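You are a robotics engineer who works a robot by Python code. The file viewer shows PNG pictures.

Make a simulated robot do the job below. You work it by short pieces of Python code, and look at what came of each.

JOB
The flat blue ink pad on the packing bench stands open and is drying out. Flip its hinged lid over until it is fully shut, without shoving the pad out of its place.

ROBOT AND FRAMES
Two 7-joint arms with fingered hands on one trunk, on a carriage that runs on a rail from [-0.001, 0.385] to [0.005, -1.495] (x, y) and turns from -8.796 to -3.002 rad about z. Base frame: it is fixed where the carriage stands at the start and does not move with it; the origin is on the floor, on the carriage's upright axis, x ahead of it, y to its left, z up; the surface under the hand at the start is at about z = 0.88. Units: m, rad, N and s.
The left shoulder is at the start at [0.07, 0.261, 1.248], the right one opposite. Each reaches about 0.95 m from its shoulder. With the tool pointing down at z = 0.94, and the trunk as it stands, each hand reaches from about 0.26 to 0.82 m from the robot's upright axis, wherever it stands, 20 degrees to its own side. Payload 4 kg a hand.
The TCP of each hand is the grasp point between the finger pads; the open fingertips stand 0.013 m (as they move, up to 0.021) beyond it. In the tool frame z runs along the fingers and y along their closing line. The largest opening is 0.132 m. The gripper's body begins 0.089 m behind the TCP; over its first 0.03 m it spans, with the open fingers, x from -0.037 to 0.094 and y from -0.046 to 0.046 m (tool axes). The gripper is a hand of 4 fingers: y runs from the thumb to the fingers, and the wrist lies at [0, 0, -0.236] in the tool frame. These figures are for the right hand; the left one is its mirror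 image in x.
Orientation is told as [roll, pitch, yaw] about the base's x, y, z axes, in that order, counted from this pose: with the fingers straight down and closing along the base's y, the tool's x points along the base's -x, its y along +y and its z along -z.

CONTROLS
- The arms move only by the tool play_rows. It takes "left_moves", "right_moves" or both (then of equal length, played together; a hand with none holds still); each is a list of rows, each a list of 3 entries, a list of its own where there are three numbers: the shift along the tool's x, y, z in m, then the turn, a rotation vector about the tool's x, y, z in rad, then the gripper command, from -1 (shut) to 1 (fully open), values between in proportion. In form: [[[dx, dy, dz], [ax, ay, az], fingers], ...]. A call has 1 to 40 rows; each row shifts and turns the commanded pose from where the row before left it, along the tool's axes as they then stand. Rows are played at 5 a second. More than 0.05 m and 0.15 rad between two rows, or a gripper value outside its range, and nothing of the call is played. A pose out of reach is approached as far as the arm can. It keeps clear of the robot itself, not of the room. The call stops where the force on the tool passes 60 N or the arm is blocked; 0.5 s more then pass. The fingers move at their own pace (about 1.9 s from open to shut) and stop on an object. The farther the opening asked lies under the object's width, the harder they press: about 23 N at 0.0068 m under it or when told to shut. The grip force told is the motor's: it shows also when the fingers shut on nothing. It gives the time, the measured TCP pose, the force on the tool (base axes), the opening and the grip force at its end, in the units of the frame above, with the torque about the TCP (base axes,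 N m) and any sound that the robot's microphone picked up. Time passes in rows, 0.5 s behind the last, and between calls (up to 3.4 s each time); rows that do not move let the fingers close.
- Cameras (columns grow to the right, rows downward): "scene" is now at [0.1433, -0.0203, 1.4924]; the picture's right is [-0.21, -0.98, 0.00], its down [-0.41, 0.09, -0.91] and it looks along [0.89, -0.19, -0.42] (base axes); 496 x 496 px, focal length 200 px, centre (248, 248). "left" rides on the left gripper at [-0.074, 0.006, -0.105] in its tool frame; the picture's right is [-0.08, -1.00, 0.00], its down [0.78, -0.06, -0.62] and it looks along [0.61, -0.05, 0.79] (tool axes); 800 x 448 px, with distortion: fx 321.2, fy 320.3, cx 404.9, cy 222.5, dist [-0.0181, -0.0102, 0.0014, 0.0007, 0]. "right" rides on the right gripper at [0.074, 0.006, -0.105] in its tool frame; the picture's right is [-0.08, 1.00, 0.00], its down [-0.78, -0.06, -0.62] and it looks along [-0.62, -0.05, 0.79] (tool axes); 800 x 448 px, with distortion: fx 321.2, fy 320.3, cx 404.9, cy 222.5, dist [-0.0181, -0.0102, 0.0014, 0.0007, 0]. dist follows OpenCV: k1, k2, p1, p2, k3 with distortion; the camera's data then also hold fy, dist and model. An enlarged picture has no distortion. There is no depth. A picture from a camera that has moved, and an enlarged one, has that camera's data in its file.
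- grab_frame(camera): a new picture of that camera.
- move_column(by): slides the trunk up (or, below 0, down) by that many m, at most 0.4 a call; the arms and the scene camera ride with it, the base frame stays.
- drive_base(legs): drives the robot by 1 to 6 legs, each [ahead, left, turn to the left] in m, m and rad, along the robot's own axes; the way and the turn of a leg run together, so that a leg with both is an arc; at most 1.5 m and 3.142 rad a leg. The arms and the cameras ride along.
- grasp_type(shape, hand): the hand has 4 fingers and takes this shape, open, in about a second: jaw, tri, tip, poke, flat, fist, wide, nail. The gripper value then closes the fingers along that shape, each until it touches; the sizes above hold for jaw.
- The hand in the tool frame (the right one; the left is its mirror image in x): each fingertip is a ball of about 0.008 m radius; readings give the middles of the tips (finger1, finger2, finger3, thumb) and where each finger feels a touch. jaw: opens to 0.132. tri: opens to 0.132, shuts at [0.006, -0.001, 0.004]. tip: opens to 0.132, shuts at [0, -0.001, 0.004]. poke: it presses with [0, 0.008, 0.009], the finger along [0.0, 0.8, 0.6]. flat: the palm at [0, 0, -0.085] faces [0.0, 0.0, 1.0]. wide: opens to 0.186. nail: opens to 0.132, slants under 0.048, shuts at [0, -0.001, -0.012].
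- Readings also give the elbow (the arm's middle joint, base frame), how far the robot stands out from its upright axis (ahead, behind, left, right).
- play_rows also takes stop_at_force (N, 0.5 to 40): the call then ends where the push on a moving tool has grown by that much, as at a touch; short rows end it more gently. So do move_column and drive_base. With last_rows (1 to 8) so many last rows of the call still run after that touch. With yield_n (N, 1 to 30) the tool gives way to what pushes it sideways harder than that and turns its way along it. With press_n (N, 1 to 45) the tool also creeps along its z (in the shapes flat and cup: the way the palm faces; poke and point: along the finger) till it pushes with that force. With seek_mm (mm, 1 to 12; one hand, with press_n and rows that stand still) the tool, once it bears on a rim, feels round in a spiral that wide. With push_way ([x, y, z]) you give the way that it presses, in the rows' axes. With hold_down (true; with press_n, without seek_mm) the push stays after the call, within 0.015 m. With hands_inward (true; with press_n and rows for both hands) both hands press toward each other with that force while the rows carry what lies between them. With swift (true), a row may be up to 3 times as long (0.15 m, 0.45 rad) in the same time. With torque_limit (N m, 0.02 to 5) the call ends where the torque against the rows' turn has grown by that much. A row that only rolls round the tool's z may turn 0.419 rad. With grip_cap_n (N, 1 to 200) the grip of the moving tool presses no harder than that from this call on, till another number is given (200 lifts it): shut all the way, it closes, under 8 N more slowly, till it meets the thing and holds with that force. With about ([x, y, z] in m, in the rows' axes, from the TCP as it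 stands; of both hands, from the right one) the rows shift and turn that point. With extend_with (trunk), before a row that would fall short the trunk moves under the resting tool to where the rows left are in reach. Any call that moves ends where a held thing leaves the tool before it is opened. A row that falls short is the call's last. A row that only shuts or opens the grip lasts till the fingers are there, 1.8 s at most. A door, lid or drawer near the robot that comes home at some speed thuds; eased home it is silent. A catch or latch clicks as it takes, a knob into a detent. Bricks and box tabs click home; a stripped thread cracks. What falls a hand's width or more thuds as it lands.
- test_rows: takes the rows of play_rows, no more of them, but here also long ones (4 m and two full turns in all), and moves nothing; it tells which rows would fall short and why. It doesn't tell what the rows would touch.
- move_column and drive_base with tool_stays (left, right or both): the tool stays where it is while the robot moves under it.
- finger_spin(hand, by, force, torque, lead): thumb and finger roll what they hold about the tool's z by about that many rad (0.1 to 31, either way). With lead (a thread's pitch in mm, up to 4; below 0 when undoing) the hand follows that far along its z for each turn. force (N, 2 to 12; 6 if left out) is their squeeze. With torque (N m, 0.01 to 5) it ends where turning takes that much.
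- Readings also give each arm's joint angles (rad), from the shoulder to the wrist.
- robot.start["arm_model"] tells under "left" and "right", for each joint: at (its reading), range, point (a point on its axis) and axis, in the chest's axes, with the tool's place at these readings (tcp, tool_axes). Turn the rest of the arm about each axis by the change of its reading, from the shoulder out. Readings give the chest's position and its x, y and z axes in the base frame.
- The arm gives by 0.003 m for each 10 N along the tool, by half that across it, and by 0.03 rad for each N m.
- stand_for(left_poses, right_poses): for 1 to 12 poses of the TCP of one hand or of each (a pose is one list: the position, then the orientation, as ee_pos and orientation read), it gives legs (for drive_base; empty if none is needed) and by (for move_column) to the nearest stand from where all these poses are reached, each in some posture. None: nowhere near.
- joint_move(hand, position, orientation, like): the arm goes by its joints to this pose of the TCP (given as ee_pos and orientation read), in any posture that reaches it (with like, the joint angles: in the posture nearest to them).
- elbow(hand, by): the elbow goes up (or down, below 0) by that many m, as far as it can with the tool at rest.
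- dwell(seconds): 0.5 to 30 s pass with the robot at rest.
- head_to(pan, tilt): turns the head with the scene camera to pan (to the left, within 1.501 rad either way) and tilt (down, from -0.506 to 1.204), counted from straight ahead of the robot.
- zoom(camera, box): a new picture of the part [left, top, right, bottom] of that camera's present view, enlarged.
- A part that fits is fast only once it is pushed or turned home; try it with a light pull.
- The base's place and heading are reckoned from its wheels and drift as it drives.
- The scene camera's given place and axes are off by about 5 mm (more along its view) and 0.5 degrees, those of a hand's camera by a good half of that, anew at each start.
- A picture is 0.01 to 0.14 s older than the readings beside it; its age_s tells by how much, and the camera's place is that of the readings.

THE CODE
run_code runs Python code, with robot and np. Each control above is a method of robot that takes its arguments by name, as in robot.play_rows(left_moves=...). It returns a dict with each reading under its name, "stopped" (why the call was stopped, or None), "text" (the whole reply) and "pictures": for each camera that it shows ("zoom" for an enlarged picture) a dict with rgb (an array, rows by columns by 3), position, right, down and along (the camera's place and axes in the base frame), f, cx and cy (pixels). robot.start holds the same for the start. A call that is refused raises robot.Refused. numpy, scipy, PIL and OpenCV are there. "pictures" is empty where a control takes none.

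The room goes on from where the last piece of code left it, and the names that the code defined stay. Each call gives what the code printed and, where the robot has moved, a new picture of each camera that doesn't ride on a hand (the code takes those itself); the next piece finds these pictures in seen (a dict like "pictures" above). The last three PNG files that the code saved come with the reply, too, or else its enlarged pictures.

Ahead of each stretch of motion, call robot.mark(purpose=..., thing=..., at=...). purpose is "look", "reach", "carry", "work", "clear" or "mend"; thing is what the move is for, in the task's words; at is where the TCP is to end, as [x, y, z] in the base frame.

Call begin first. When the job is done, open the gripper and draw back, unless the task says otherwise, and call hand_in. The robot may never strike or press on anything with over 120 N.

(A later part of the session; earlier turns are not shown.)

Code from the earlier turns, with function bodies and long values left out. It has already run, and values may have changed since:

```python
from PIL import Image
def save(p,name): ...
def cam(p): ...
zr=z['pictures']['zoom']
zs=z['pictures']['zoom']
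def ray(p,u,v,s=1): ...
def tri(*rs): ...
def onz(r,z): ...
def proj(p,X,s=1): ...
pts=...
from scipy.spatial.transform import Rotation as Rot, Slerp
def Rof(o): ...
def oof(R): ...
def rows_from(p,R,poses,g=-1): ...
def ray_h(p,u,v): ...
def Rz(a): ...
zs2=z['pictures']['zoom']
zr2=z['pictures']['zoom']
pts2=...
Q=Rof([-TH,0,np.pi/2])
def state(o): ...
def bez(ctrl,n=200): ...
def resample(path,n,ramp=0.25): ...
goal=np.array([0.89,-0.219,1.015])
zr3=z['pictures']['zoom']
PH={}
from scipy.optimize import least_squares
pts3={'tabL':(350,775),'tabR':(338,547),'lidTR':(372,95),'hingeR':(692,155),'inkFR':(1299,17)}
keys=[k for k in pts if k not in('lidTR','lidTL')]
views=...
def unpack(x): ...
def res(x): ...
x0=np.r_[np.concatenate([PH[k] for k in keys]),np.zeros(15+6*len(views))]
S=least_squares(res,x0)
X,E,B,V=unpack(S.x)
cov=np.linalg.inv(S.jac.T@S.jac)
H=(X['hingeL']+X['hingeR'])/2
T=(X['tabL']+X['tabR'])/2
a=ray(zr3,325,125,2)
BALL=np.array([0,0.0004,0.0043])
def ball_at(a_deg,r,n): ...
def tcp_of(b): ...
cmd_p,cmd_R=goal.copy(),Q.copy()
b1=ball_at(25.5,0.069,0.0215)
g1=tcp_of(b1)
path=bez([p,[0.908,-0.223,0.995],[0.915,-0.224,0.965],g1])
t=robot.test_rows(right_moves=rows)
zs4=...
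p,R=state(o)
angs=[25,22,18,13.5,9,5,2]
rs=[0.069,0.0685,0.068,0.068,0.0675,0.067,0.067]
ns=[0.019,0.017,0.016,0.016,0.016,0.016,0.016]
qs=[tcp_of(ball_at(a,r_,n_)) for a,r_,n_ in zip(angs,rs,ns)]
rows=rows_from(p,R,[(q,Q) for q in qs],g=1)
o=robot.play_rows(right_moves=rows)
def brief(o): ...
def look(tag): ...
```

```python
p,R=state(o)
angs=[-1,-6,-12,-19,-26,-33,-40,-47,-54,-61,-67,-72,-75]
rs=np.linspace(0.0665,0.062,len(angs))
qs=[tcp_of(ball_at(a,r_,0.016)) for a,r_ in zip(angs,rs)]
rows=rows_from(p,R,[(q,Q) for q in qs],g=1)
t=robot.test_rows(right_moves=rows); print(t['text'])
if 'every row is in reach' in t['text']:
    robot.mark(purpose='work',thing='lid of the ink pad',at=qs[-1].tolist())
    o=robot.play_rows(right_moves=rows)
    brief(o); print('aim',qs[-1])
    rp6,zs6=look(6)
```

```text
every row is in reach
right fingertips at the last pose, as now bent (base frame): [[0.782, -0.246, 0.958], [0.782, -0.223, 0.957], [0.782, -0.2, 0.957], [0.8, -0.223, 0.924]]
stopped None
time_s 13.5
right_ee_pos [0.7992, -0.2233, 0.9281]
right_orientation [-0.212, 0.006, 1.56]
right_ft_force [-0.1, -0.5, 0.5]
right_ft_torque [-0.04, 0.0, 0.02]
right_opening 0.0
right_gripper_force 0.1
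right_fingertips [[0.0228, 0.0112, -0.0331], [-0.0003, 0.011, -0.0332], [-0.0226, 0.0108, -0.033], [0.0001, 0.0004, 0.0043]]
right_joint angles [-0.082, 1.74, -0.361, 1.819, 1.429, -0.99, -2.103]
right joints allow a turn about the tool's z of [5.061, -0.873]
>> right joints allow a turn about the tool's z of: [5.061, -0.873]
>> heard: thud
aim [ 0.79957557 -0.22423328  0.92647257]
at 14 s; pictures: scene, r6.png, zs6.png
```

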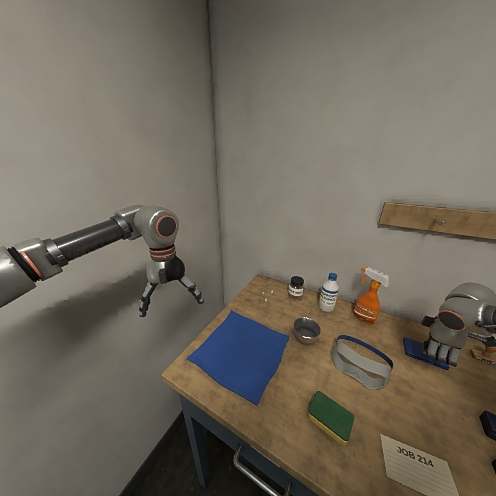

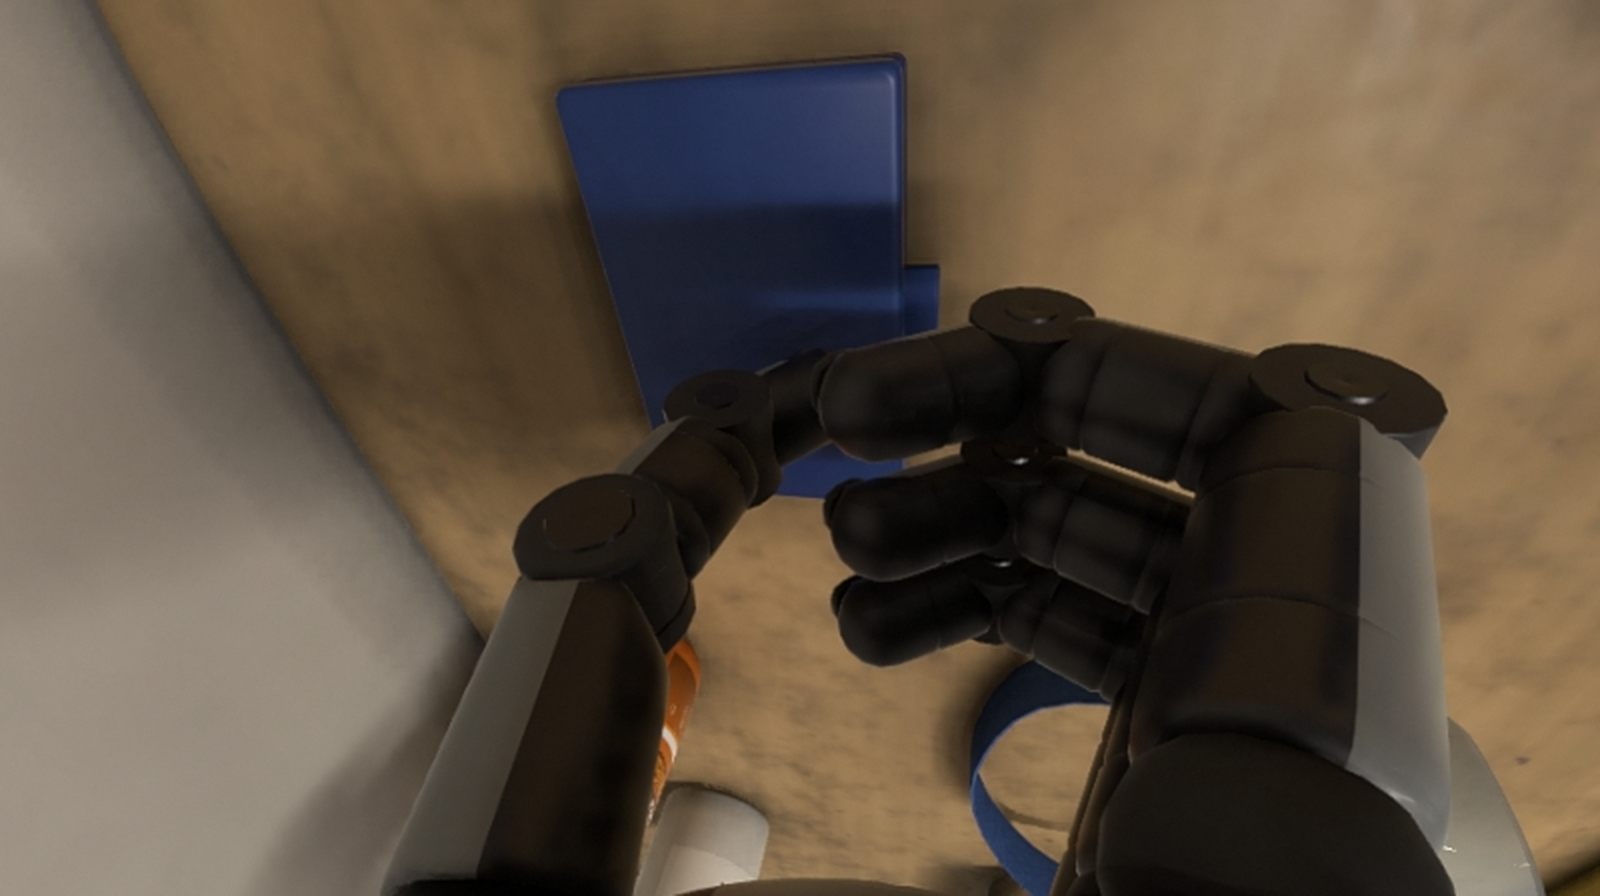

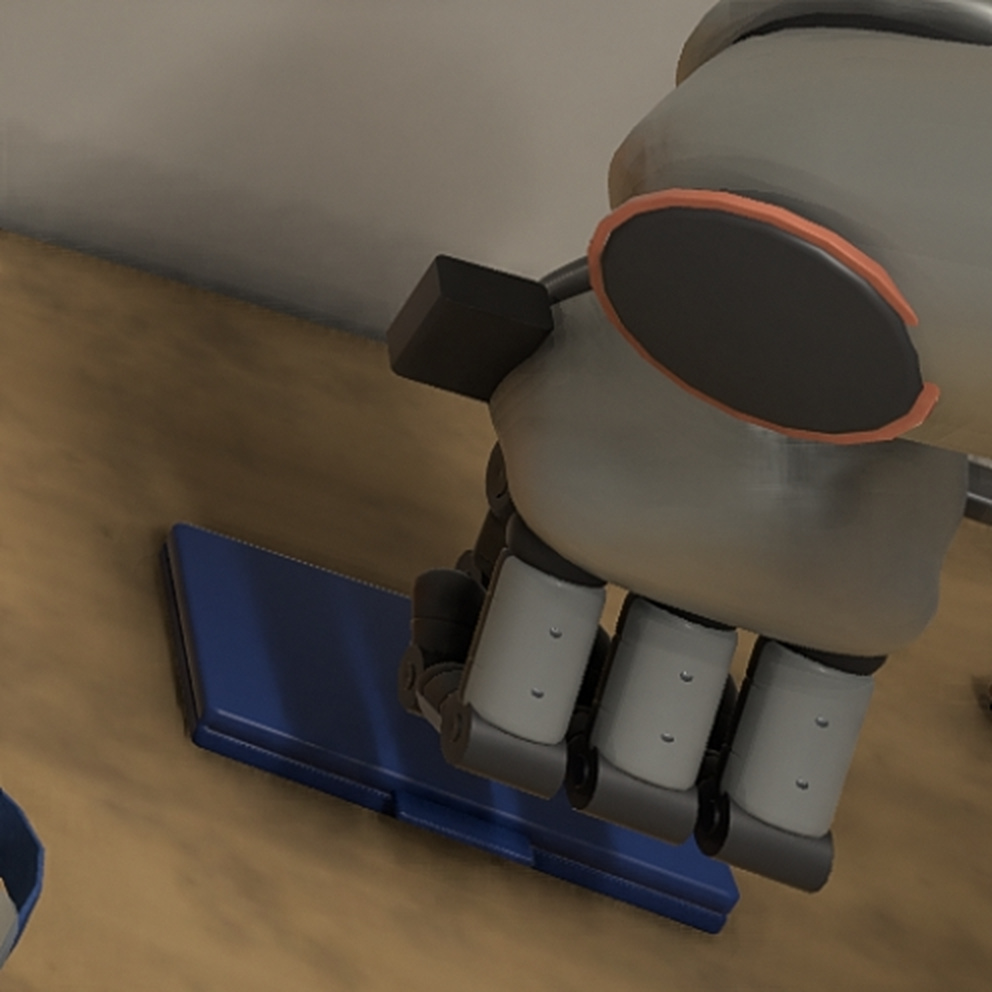

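```python
z=robot.zoom(camera='scene',box=[398,332,428,362]); a=z['pictures']['zoom']
Image.fromarray(np.clip(a['rgb'].astype(float)*1.8,0,255).astype('uint8')).resize((992,992),Image.LANCZOS).save('a.png')
z=robot.zoom(camera='scene',box=[428,350,456,378]); b=z['pictures']['zoom']
Image.fromarray(np.clip(b['rgb'].astype(float)*1.8,0,255).astype('uint8')).resize((992,992),Image.LANCZOS).save('b.png')
z=robot.zoom(camera='right',box=[265,0,485,123]); c=z['pictures']['zoom']
Image.fromarray(np.clip(c['rgb'].astype(float)*1.5,0,255).astype('uint8')).resize((1600,896),Image.LANCZOS).save('c.png')
```

```text
at 14 s; pictures: a.png, b.png, c.png
```

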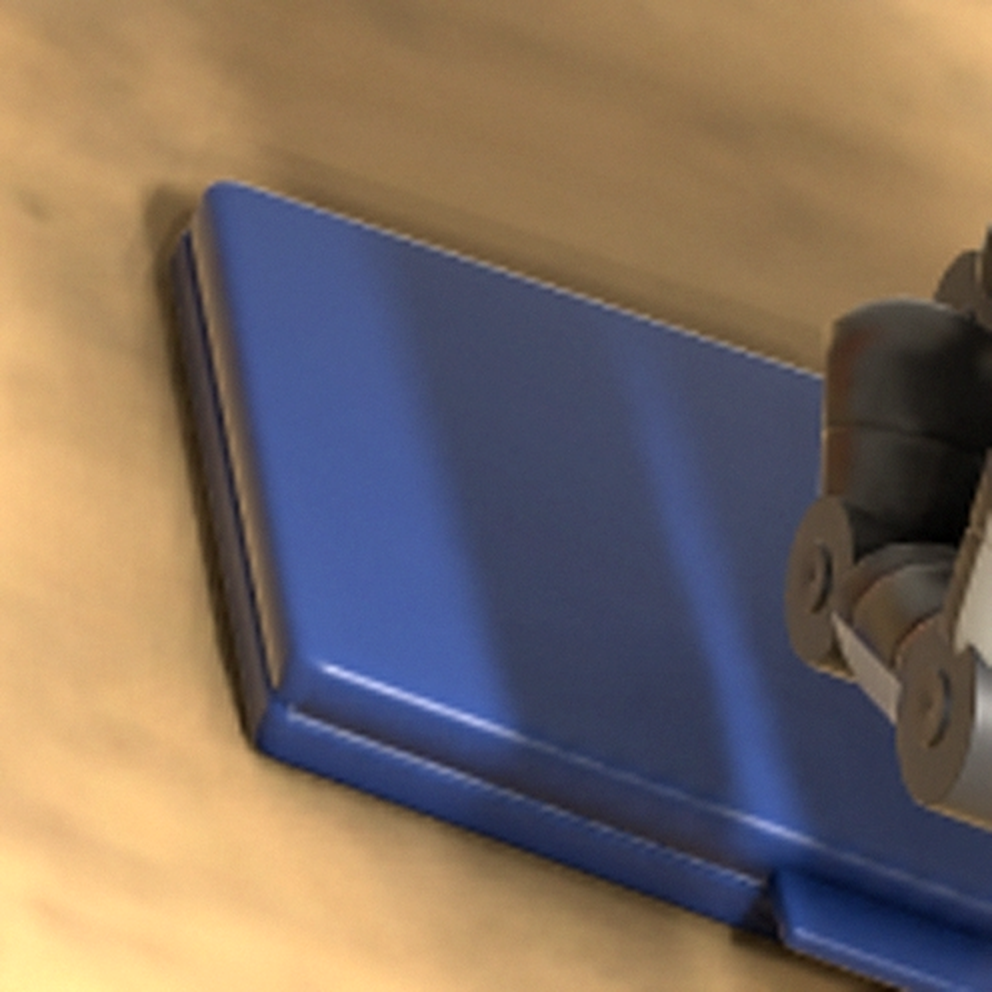

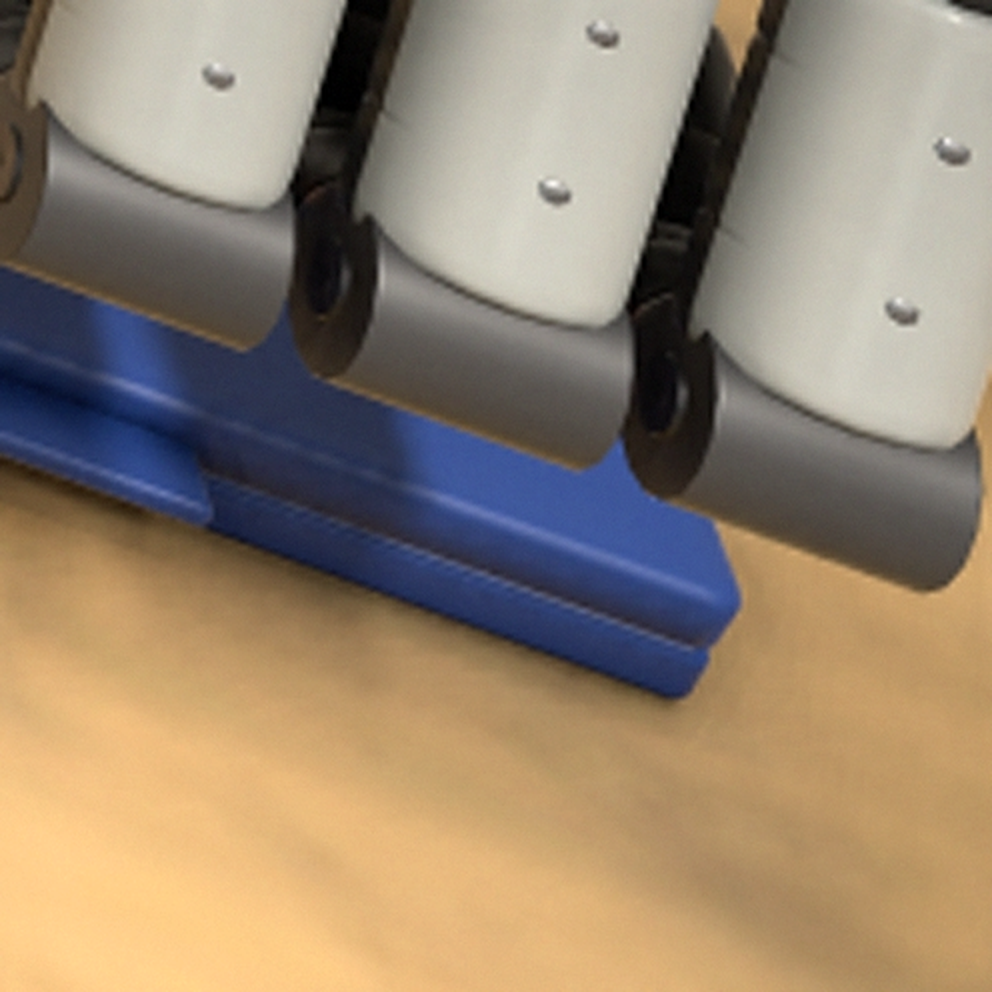

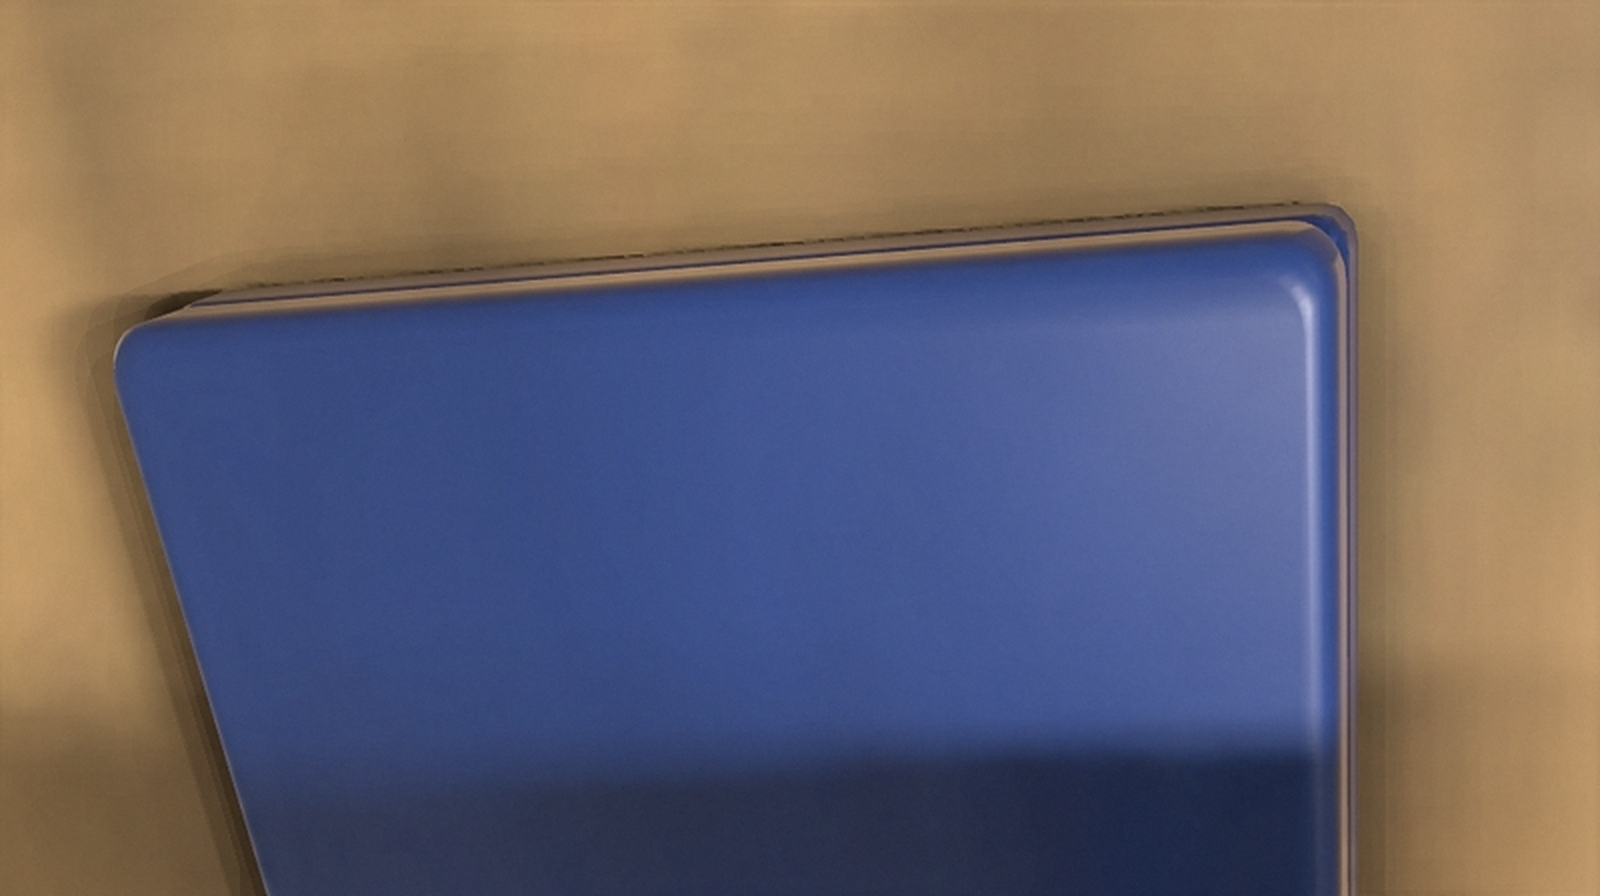

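```python
p,R=state(o)
goal=np.array([0.70,-0.224,1.08])
path=bez([p,[0.795,-0.224,1.02],goal])
qs,f=resample(path,8)
rows=rows_from(p,R,[(q,R) for q in qs],g=1)
t=robot.test_rows(right_moves=rows); print(t['text'])
if 'every row is in reach' in t['text']:
    robot.mark(purpose='clear',thing='ink pad',at=goal.tolist())
    o=robot.play_rows(right_moves=rows); brief(o)
    o=robot.grasp_type(shape='jaw',hand='right'); brief(o)
    rp7,zs7=look(7)
```

```text
every row is in reach
right fingertips at the last pose, as now bent (base frame): [[0.683, -0.247, 1.11], [0.683, -0.224, 1.11], [0.683, -0.201, 1.11], [0.702, -0.225, 1.076]]
stopped None
time_s 15.6
right_ee_pos [0.7015, -0.226, 1.0786]
right_orientation [-0.216, 0.004, 1.562]
right_ft_force [0.1, -0.5, 0.0]
right_ft_torque [-0.03, 0.0, 0.01]
right_opening 0.0
right_gripper_force 0.1
right_fingertips [[0.0228, 0.0112, -0.0331], [-0.0003, 0.011, -0.0332], [-0.0226, 0.0108, -0.033], [0.0001, 0.0004, 0.0043]]
right_joint angles [0.326, 2.199, -0.641, 2.199, 1.744, -0.948, -2.077]
right joints allow a turn about the tool's z of [5.411, -0.873]
>> right joints allow a turn about the tool's z of: [5.411, -0.873]
stopped None
time_s 16.5
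right_ee_pos [0.7013, -0.2272, 1.0804]
right_orientation [-0.213, 0.007, 1.564]
right_ft_force [-0.1, -0.7, 0.3]
right_ft_torque [0.02, 0.01, 0.0]
right_opening 0.13
right_gripper_force 0.0
right_fingertips [[0.023, 0.0701, 0.0057], [0.0007, 0.0703, 0.0057], [-0.0226, 0.0702, 0.0059], [-0.0006, -0.0729, 0.0049]]
right_joint angles [0.326, 2.197, -0.639, 2.196, 1.747, -0.951, -2.08]
at 16 s; pictures: scene, r7.png, zs7.png
```

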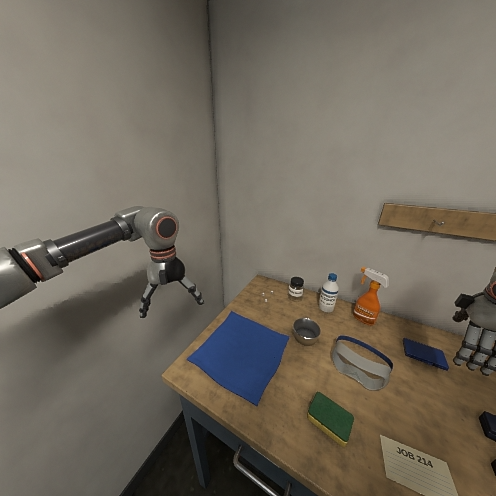

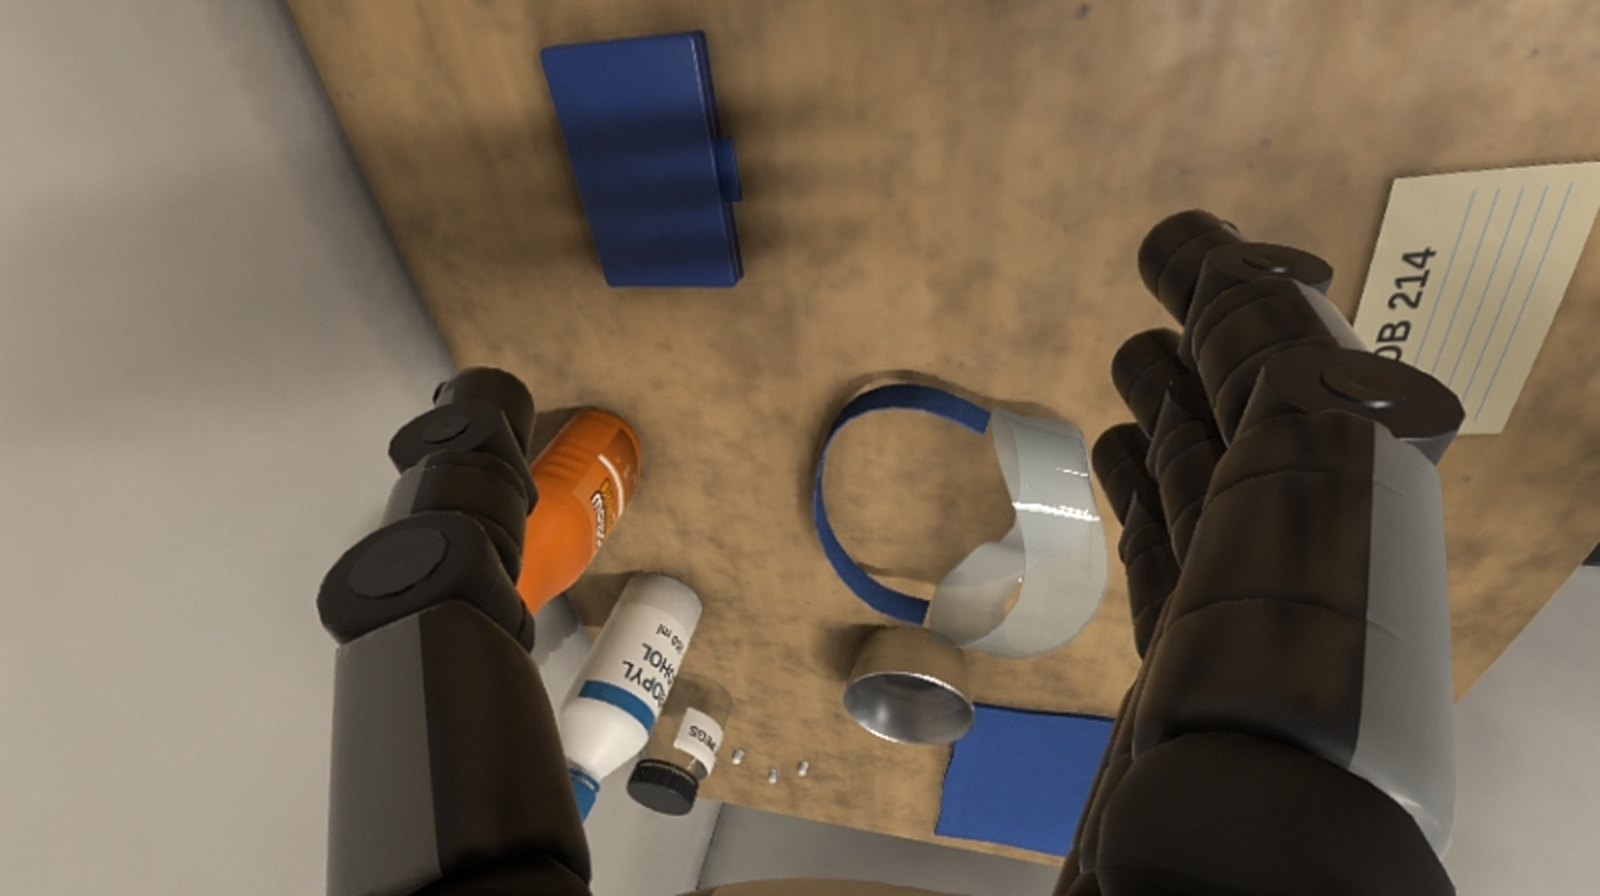

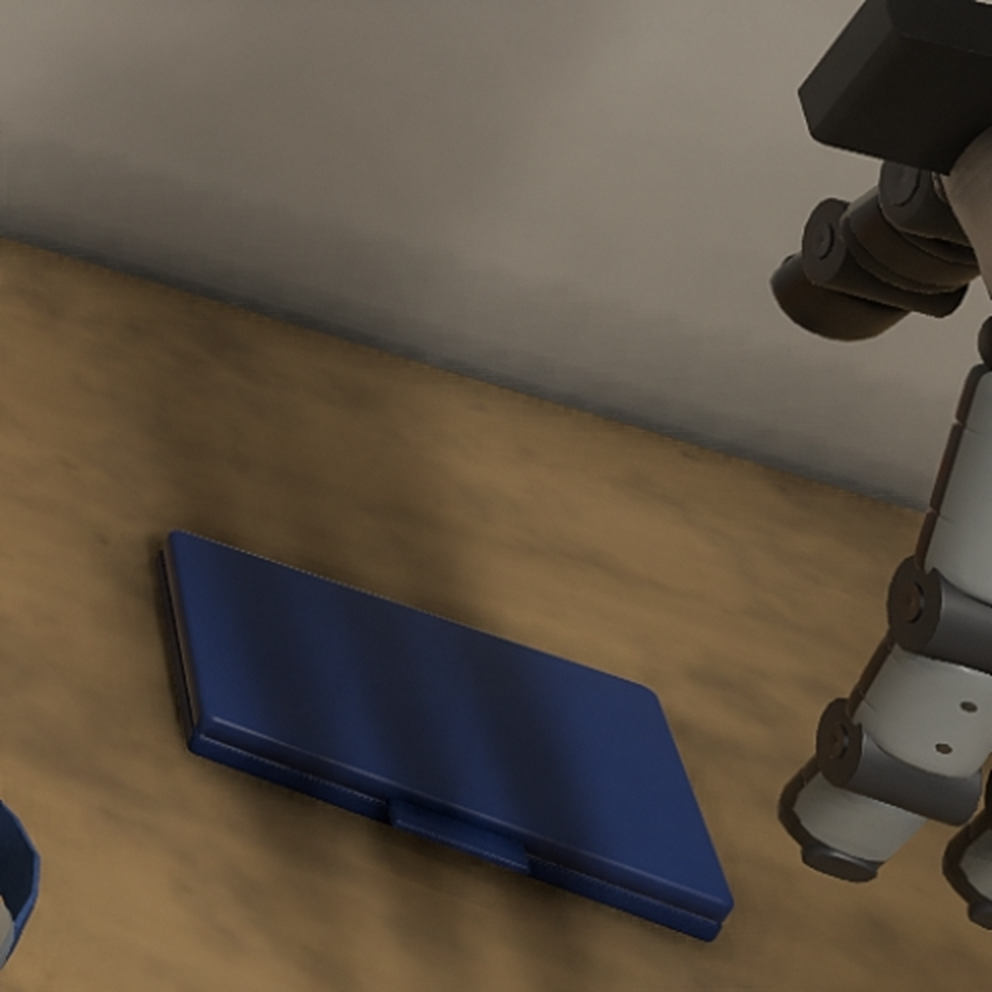

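```python
for k,a,b in [('FL',(193,746),(189,752)),('FR',(714,937),(711,942))]:
    A=onz(ray(zs4,*a,2),0.882);B_=onz(ray(zs7,*b,2),0.882); print(k,A.round(4),B_.round(4),np.linalg.norm(A-B_).round(4))
```

```text
FL [ 0.783  -0.1639  0.882 ] [ 0.782  -0.1633  0.882 ] 0.0012
FR [ 0.7812 -0.2714  0.882 ] [ 0.7809 -0.2712  0.882 ] 0.0004
at 16 s; pictures: none, as the robot has not moved
```

Request:
hand_in()

```text
Handed in.
```

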